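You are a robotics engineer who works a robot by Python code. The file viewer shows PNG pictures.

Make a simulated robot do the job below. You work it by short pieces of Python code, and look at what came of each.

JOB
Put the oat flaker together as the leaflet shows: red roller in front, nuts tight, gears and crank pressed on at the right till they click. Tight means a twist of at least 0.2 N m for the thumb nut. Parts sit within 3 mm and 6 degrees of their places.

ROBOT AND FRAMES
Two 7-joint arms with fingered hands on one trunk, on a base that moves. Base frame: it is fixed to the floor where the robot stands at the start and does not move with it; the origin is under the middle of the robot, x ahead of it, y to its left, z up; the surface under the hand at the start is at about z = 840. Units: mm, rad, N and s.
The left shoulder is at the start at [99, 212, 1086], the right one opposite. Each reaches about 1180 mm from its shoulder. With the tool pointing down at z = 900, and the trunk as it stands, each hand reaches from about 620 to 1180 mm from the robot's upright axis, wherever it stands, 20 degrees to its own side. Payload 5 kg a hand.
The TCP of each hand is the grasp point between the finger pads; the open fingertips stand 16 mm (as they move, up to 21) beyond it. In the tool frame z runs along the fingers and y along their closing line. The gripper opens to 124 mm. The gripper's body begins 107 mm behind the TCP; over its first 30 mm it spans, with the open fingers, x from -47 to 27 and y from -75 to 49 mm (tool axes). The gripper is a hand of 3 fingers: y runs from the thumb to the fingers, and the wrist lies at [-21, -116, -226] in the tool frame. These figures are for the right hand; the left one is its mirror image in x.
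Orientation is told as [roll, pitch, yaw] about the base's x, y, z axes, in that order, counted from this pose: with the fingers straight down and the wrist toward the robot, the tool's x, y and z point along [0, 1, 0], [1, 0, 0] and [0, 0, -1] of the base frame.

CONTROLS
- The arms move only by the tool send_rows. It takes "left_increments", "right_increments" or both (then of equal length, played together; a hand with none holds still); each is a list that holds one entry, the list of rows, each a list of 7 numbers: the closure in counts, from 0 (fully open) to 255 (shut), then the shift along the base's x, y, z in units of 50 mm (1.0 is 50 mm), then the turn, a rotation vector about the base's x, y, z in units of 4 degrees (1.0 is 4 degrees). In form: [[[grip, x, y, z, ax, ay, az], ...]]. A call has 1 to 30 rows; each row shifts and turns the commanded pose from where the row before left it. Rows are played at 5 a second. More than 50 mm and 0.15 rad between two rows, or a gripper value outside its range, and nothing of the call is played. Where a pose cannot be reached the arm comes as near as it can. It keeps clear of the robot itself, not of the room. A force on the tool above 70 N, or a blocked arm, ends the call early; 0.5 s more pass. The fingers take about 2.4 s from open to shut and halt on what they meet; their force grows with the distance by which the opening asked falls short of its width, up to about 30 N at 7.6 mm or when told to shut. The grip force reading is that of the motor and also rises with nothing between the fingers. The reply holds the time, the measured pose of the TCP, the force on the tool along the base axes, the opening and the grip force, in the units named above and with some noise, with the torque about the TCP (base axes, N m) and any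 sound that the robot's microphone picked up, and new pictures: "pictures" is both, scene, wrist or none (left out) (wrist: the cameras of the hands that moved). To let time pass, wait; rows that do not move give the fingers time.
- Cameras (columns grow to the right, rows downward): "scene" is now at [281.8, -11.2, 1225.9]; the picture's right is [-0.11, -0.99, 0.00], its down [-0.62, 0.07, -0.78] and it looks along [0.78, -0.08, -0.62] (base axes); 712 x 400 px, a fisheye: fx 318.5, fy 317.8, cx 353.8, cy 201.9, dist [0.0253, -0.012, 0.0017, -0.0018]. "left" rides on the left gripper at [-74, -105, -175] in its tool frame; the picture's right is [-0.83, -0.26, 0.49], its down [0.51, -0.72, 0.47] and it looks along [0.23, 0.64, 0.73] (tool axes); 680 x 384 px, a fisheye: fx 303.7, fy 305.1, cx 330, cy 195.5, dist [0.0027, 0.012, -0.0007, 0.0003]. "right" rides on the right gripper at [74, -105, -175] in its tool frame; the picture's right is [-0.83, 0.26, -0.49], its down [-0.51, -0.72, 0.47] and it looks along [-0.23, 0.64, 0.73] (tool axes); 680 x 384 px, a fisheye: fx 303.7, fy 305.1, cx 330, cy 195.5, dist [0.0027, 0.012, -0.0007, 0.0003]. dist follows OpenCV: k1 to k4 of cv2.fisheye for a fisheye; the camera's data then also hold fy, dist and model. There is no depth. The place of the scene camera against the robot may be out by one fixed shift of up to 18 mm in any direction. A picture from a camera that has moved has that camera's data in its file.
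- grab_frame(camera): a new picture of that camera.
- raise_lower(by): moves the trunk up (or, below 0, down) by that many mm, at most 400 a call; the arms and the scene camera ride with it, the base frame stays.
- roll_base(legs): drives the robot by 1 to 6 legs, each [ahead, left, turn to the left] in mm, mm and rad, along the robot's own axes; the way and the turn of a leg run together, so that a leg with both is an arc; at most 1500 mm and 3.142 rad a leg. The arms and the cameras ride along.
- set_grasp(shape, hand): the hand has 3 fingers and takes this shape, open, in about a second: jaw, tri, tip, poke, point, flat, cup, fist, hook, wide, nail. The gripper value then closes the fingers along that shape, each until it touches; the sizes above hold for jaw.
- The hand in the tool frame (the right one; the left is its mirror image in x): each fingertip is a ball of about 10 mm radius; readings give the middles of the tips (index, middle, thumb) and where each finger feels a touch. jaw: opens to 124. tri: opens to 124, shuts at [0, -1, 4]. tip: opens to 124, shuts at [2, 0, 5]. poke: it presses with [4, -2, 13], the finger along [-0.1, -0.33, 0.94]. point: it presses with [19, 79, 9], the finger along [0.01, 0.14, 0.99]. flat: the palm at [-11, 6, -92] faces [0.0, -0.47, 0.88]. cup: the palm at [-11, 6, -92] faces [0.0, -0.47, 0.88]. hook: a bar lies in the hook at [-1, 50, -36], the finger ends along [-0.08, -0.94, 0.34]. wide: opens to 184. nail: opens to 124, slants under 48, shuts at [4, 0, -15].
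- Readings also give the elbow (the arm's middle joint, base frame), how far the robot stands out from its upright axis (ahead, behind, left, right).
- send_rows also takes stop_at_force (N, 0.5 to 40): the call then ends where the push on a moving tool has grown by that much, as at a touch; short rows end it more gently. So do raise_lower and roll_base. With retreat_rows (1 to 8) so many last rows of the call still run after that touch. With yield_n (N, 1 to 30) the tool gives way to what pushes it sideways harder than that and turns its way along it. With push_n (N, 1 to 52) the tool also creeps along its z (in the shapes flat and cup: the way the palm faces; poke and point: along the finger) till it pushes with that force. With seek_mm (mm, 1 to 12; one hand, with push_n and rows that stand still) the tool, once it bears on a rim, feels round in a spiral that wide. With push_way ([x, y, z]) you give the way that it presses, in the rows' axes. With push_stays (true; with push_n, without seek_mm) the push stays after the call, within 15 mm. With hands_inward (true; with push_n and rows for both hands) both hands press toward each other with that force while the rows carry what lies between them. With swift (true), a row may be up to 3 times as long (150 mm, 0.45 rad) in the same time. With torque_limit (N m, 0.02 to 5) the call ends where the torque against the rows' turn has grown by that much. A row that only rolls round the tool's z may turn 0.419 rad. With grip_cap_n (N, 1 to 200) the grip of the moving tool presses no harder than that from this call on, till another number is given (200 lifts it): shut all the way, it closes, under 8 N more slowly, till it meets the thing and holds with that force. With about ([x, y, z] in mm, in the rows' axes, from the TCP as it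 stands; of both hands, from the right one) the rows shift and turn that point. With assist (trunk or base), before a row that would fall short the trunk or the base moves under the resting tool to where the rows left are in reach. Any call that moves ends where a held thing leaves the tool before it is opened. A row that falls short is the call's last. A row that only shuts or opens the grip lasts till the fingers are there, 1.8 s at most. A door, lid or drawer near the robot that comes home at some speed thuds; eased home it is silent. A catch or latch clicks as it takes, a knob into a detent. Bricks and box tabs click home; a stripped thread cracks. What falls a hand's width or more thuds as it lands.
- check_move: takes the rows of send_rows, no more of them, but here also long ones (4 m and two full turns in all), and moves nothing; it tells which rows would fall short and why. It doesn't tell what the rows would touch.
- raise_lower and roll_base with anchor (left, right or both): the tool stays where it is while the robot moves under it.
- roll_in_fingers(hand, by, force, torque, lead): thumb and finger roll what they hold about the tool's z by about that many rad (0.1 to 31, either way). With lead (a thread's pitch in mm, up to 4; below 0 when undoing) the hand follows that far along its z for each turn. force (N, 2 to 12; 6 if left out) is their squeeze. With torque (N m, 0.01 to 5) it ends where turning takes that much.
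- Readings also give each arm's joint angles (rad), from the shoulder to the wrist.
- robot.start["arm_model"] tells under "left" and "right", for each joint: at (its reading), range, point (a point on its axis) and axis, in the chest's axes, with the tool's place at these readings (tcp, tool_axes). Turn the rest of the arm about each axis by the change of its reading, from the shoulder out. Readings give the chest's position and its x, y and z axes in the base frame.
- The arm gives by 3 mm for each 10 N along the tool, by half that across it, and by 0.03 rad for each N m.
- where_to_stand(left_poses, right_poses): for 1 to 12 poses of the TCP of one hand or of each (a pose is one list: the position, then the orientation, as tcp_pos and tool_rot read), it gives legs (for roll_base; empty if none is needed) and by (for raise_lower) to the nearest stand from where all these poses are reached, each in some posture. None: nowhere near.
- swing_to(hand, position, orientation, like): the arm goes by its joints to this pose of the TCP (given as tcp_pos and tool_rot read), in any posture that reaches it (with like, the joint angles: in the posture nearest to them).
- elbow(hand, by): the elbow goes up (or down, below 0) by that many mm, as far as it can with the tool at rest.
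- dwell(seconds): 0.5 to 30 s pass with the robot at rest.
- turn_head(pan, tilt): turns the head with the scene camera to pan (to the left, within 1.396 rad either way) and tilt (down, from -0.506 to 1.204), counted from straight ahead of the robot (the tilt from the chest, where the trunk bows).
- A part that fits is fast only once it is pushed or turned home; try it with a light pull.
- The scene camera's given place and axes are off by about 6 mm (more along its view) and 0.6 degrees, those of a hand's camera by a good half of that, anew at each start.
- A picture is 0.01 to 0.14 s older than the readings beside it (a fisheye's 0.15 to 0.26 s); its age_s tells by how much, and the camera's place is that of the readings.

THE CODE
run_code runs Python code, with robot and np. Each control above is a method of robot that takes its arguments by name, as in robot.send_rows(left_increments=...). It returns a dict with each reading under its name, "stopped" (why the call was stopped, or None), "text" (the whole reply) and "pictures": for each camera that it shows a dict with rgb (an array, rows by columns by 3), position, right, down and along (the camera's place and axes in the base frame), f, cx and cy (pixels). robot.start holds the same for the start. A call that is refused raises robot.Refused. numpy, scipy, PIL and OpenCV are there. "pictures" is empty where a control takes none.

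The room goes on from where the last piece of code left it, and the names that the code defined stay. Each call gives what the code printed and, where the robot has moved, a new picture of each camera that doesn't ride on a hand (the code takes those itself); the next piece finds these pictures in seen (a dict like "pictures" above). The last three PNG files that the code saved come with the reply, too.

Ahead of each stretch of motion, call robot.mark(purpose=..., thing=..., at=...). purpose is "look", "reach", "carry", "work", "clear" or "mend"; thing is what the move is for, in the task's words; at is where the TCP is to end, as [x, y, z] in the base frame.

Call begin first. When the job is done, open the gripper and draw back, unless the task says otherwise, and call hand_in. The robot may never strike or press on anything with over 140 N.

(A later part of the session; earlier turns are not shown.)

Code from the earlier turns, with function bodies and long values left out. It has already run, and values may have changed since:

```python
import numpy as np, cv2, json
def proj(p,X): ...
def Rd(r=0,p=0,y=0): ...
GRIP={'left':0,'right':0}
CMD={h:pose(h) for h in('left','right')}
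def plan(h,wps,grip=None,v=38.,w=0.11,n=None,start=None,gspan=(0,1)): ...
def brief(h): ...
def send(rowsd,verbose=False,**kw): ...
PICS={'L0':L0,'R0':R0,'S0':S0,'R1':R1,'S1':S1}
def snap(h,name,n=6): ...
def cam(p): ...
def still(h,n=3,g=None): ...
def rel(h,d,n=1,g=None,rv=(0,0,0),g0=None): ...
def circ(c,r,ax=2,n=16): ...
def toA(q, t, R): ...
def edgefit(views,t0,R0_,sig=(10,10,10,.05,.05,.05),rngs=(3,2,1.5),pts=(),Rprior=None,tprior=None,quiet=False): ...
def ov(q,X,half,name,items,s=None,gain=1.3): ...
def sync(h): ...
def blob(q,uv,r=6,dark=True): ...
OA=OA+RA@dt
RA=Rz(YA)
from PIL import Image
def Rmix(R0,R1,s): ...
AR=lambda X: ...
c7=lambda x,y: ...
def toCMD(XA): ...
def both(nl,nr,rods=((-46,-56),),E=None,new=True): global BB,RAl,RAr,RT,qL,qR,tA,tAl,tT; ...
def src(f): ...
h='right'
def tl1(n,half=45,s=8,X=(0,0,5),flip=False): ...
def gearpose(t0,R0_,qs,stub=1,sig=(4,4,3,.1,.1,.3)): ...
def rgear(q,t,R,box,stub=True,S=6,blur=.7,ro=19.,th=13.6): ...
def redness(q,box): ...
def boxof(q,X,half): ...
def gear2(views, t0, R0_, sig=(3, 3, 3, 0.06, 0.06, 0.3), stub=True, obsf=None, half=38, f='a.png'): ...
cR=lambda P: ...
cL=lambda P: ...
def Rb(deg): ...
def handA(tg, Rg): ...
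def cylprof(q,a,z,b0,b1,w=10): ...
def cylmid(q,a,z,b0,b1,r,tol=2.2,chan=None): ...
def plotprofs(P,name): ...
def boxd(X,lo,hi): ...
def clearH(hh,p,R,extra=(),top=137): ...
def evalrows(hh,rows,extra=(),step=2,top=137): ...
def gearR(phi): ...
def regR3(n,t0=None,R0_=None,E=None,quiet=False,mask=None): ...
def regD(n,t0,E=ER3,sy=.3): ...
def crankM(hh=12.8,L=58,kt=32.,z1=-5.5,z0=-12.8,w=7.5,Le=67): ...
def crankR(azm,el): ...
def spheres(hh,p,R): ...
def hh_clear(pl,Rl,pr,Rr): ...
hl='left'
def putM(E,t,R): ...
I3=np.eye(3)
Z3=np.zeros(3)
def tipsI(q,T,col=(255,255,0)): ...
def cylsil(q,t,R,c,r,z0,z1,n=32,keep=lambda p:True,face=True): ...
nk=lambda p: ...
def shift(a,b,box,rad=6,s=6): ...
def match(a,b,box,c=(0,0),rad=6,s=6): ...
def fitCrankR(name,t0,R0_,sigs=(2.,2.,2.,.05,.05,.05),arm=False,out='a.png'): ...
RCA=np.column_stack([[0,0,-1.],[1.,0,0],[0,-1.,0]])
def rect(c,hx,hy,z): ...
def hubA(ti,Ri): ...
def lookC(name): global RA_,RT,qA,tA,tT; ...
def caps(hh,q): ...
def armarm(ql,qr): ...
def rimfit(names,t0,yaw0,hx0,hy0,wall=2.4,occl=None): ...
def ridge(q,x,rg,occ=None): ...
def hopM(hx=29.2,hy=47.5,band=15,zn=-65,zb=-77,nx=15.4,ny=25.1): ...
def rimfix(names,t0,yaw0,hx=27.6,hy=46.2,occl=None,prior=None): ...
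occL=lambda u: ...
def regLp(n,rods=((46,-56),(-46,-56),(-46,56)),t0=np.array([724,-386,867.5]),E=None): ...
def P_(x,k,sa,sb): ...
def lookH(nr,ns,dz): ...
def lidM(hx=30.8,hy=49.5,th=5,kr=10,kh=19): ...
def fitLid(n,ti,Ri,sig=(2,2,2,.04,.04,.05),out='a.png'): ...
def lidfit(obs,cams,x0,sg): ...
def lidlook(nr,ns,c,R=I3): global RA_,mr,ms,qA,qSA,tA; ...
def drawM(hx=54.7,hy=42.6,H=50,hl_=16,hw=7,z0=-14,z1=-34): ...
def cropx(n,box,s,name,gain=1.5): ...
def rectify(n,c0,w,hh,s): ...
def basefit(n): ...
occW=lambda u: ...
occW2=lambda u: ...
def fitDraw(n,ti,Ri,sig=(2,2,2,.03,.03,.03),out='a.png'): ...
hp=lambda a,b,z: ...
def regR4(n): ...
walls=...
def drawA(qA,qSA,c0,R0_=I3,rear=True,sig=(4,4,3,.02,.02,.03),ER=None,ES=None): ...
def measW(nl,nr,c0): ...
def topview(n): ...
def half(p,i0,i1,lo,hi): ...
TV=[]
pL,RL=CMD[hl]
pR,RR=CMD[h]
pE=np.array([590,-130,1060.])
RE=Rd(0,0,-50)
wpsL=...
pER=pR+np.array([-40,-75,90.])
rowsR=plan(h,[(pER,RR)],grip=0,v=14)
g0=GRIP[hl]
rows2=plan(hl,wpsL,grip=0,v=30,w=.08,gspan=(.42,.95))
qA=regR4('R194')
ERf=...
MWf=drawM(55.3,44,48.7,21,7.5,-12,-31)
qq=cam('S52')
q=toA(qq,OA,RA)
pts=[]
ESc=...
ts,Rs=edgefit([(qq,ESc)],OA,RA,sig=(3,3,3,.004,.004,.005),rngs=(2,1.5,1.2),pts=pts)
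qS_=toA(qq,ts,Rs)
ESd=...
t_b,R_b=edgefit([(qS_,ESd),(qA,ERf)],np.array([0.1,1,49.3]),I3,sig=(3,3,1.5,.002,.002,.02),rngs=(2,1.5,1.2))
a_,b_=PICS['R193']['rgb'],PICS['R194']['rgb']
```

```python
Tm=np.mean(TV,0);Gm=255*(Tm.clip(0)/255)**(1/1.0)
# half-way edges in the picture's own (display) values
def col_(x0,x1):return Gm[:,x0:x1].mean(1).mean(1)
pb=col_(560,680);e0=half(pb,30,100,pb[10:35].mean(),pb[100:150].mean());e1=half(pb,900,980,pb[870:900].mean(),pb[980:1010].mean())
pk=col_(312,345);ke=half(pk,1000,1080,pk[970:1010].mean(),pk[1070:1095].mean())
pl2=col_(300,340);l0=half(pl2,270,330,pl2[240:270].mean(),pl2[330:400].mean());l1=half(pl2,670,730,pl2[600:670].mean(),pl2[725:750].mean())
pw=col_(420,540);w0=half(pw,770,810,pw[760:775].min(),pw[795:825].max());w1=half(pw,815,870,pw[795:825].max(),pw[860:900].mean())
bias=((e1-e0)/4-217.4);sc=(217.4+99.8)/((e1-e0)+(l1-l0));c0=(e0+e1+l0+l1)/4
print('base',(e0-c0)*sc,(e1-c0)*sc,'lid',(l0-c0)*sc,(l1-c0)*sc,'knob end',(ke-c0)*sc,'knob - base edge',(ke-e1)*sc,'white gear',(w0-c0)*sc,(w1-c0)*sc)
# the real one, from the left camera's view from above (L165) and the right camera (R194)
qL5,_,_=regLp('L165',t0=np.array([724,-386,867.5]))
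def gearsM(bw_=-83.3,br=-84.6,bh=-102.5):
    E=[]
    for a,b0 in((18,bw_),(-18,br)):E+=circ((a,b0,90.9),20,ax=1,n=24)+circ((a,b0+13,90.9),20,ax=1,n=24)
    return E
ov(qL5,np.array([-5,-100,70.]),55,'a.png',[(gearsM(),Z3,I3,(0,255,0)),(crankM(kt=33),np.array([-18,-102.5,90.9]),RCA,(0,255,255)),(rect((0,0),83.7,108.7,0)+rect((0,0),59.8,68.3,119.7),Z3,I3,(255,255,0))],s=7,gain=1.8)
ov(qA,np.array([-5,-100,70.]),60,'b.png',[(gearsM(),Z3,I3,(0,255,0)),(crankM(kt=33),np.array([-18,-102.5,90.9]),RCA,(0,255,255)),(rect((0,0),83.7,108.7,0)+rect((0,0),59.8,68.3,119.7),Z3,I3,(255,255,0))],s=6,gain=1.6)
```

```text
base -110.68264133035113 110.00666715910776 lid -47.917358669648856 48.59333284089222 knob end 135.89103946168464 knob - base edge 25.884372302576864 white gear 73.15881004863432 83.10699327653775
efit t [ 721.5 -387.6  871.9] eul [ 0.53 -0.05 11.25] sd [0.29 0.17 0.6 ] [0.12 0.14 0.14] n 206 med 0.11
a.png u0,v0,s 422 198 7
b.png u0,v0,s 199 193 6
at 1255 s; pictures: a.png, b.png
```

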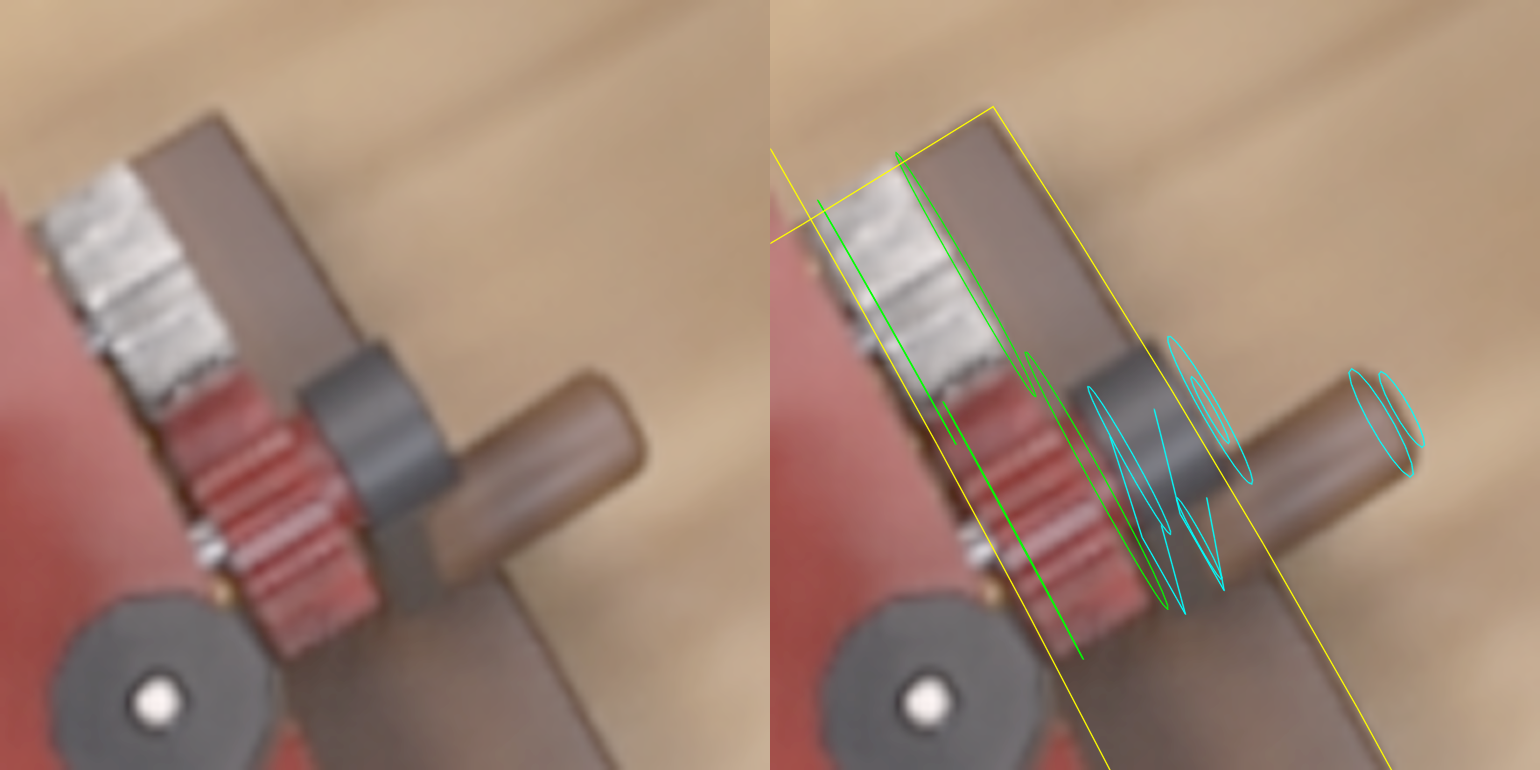

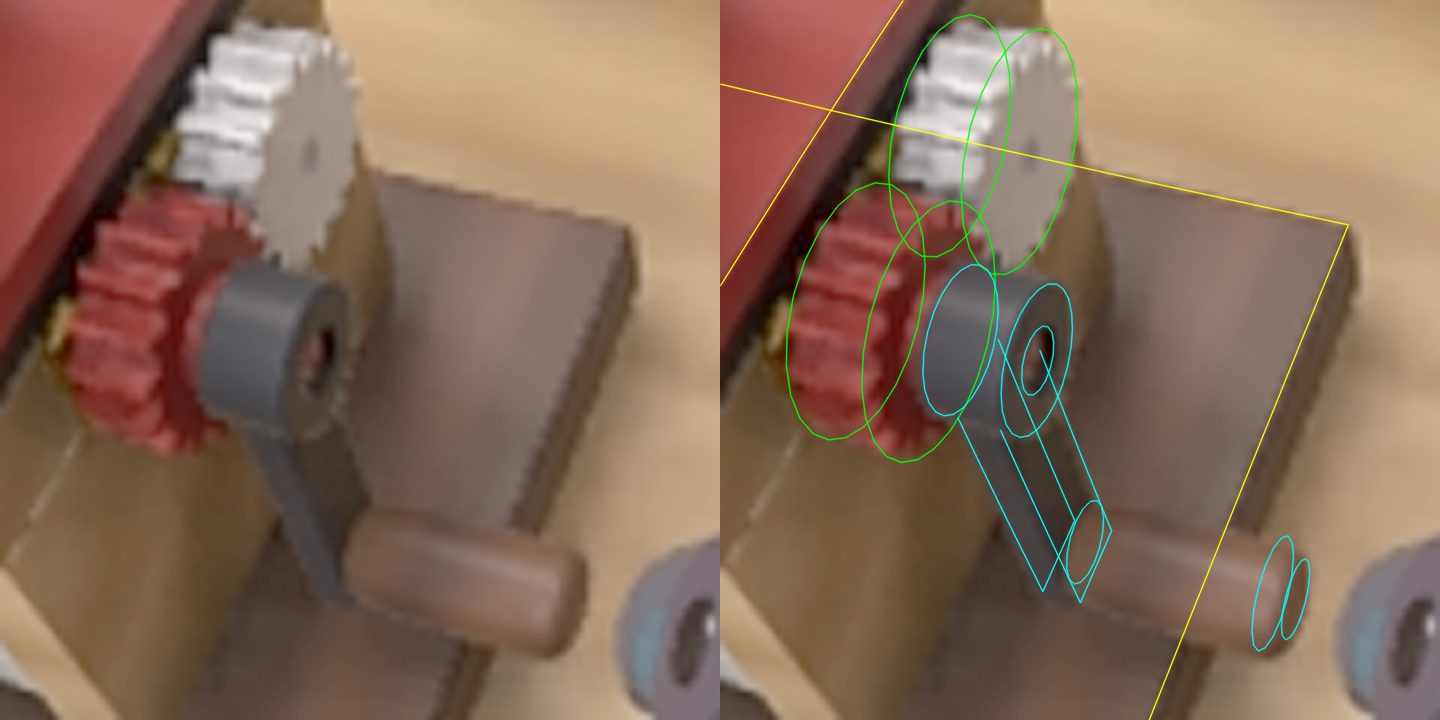

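```python
CMD[h]=sync(h);pR,RR=CMD[h];pER=pR+np.array([-50,-60,100.])
robot.mark(purpose='clear',thing='oat flaker',at=pER.round().tolist())
r=send({h:plan(h,[(pER,RR)],grip=0,v=14)})
snap('scene','S53');snap('right','R195')
Image.fromarray(np.vstack([cv2.resize(PICS[n]['rgb'],None,fx=1.7,fy=1.7,interpolation=cv2.INTER_CUBIC) for n in('S0','S53')])).save('a.png')
Image.fromarray(PICS['R195']['rgb']).resize((1360,768)).save('b.png')
brief(hl)
```

```text
>> ["right joints allow a turn about the tool's z of: [1.571, -1.222]"]
right: t=1258.3 pos=[685.4, -624.2, 1086.7] rpy=[32.5, -2.6, 11.1] F=[0.9, -1.0, 0.4] T=[0.0, -0.02, 0.03] open=105.9 gf=0.0
left: t=1258.3 pos=[680.8, 116.6, 1050.2] rpy=[0.1, -0.1, -20.1] F=[-0.3, 0.2, 0.2] T=[0.01, -0.03, 0.01] open=118.0 gf=0.0
at 1265 s; pictures: scene, a.png, b.png
```

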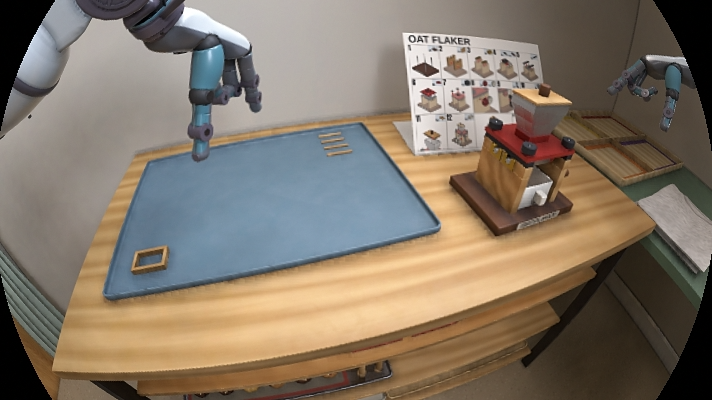

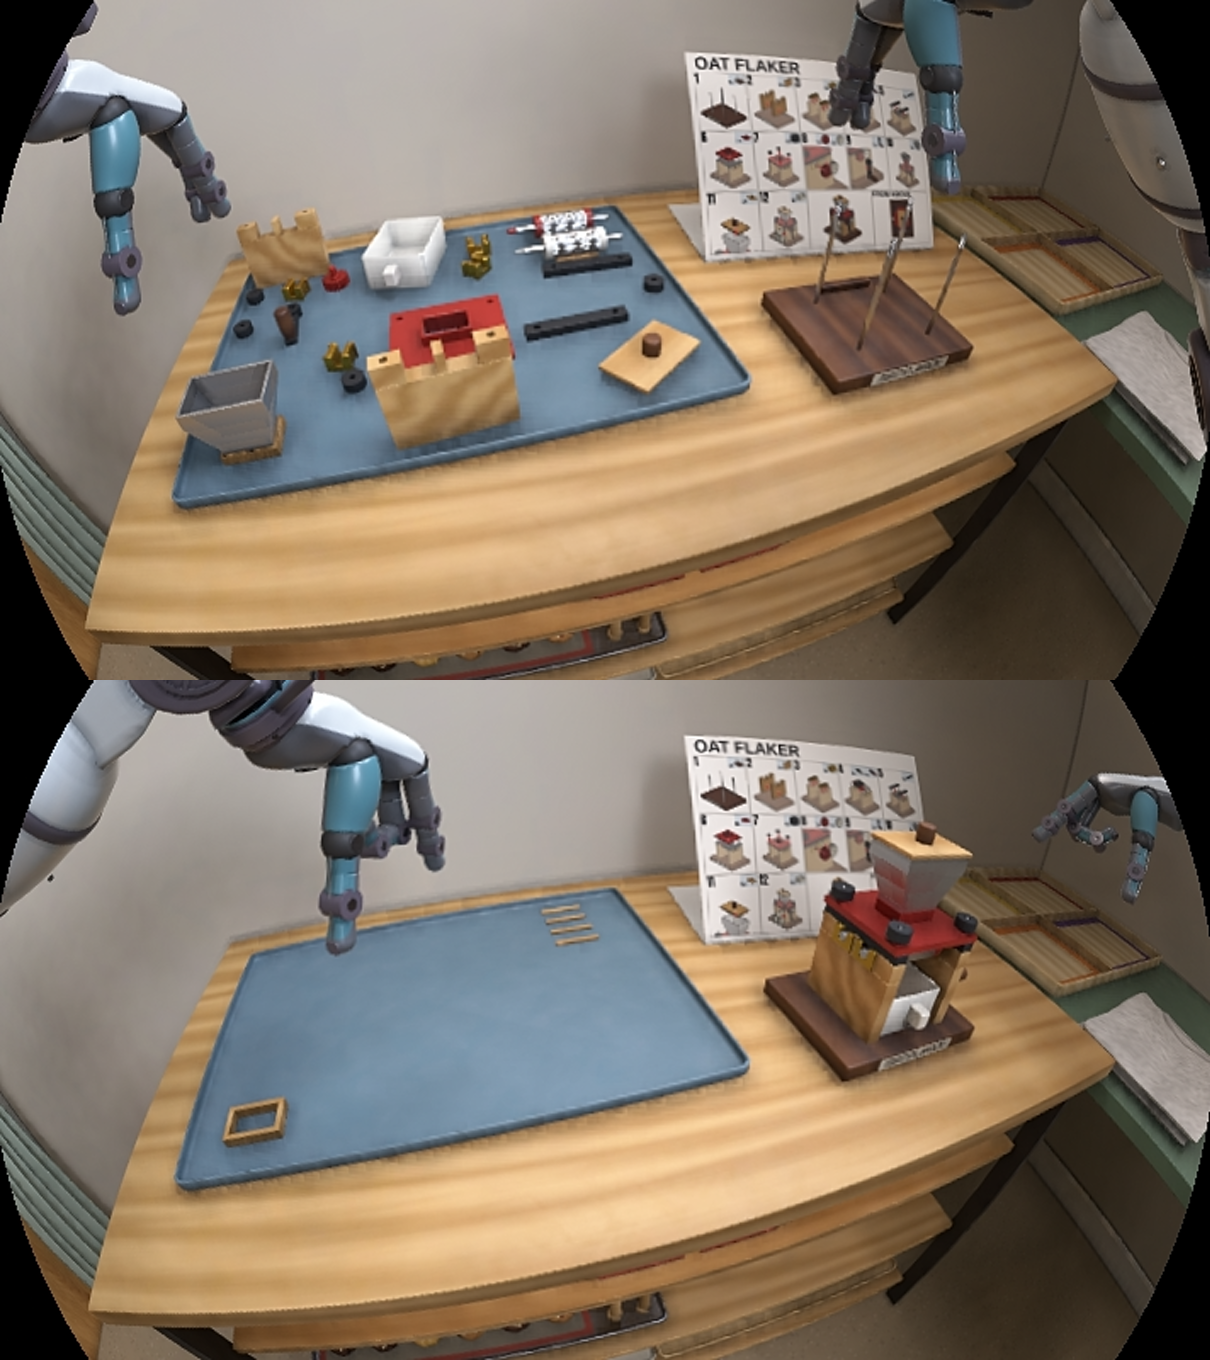

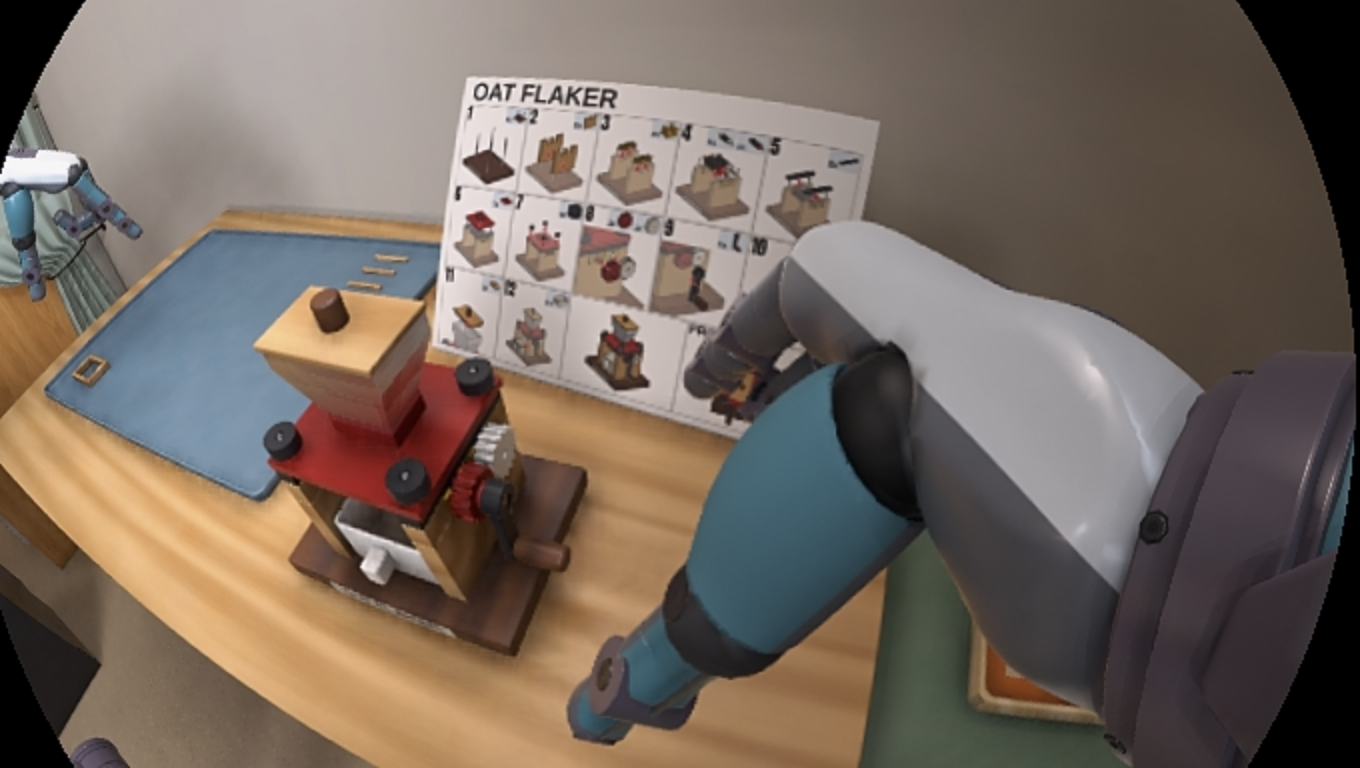

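Request:
hand_in()

```text
Handed in.
```

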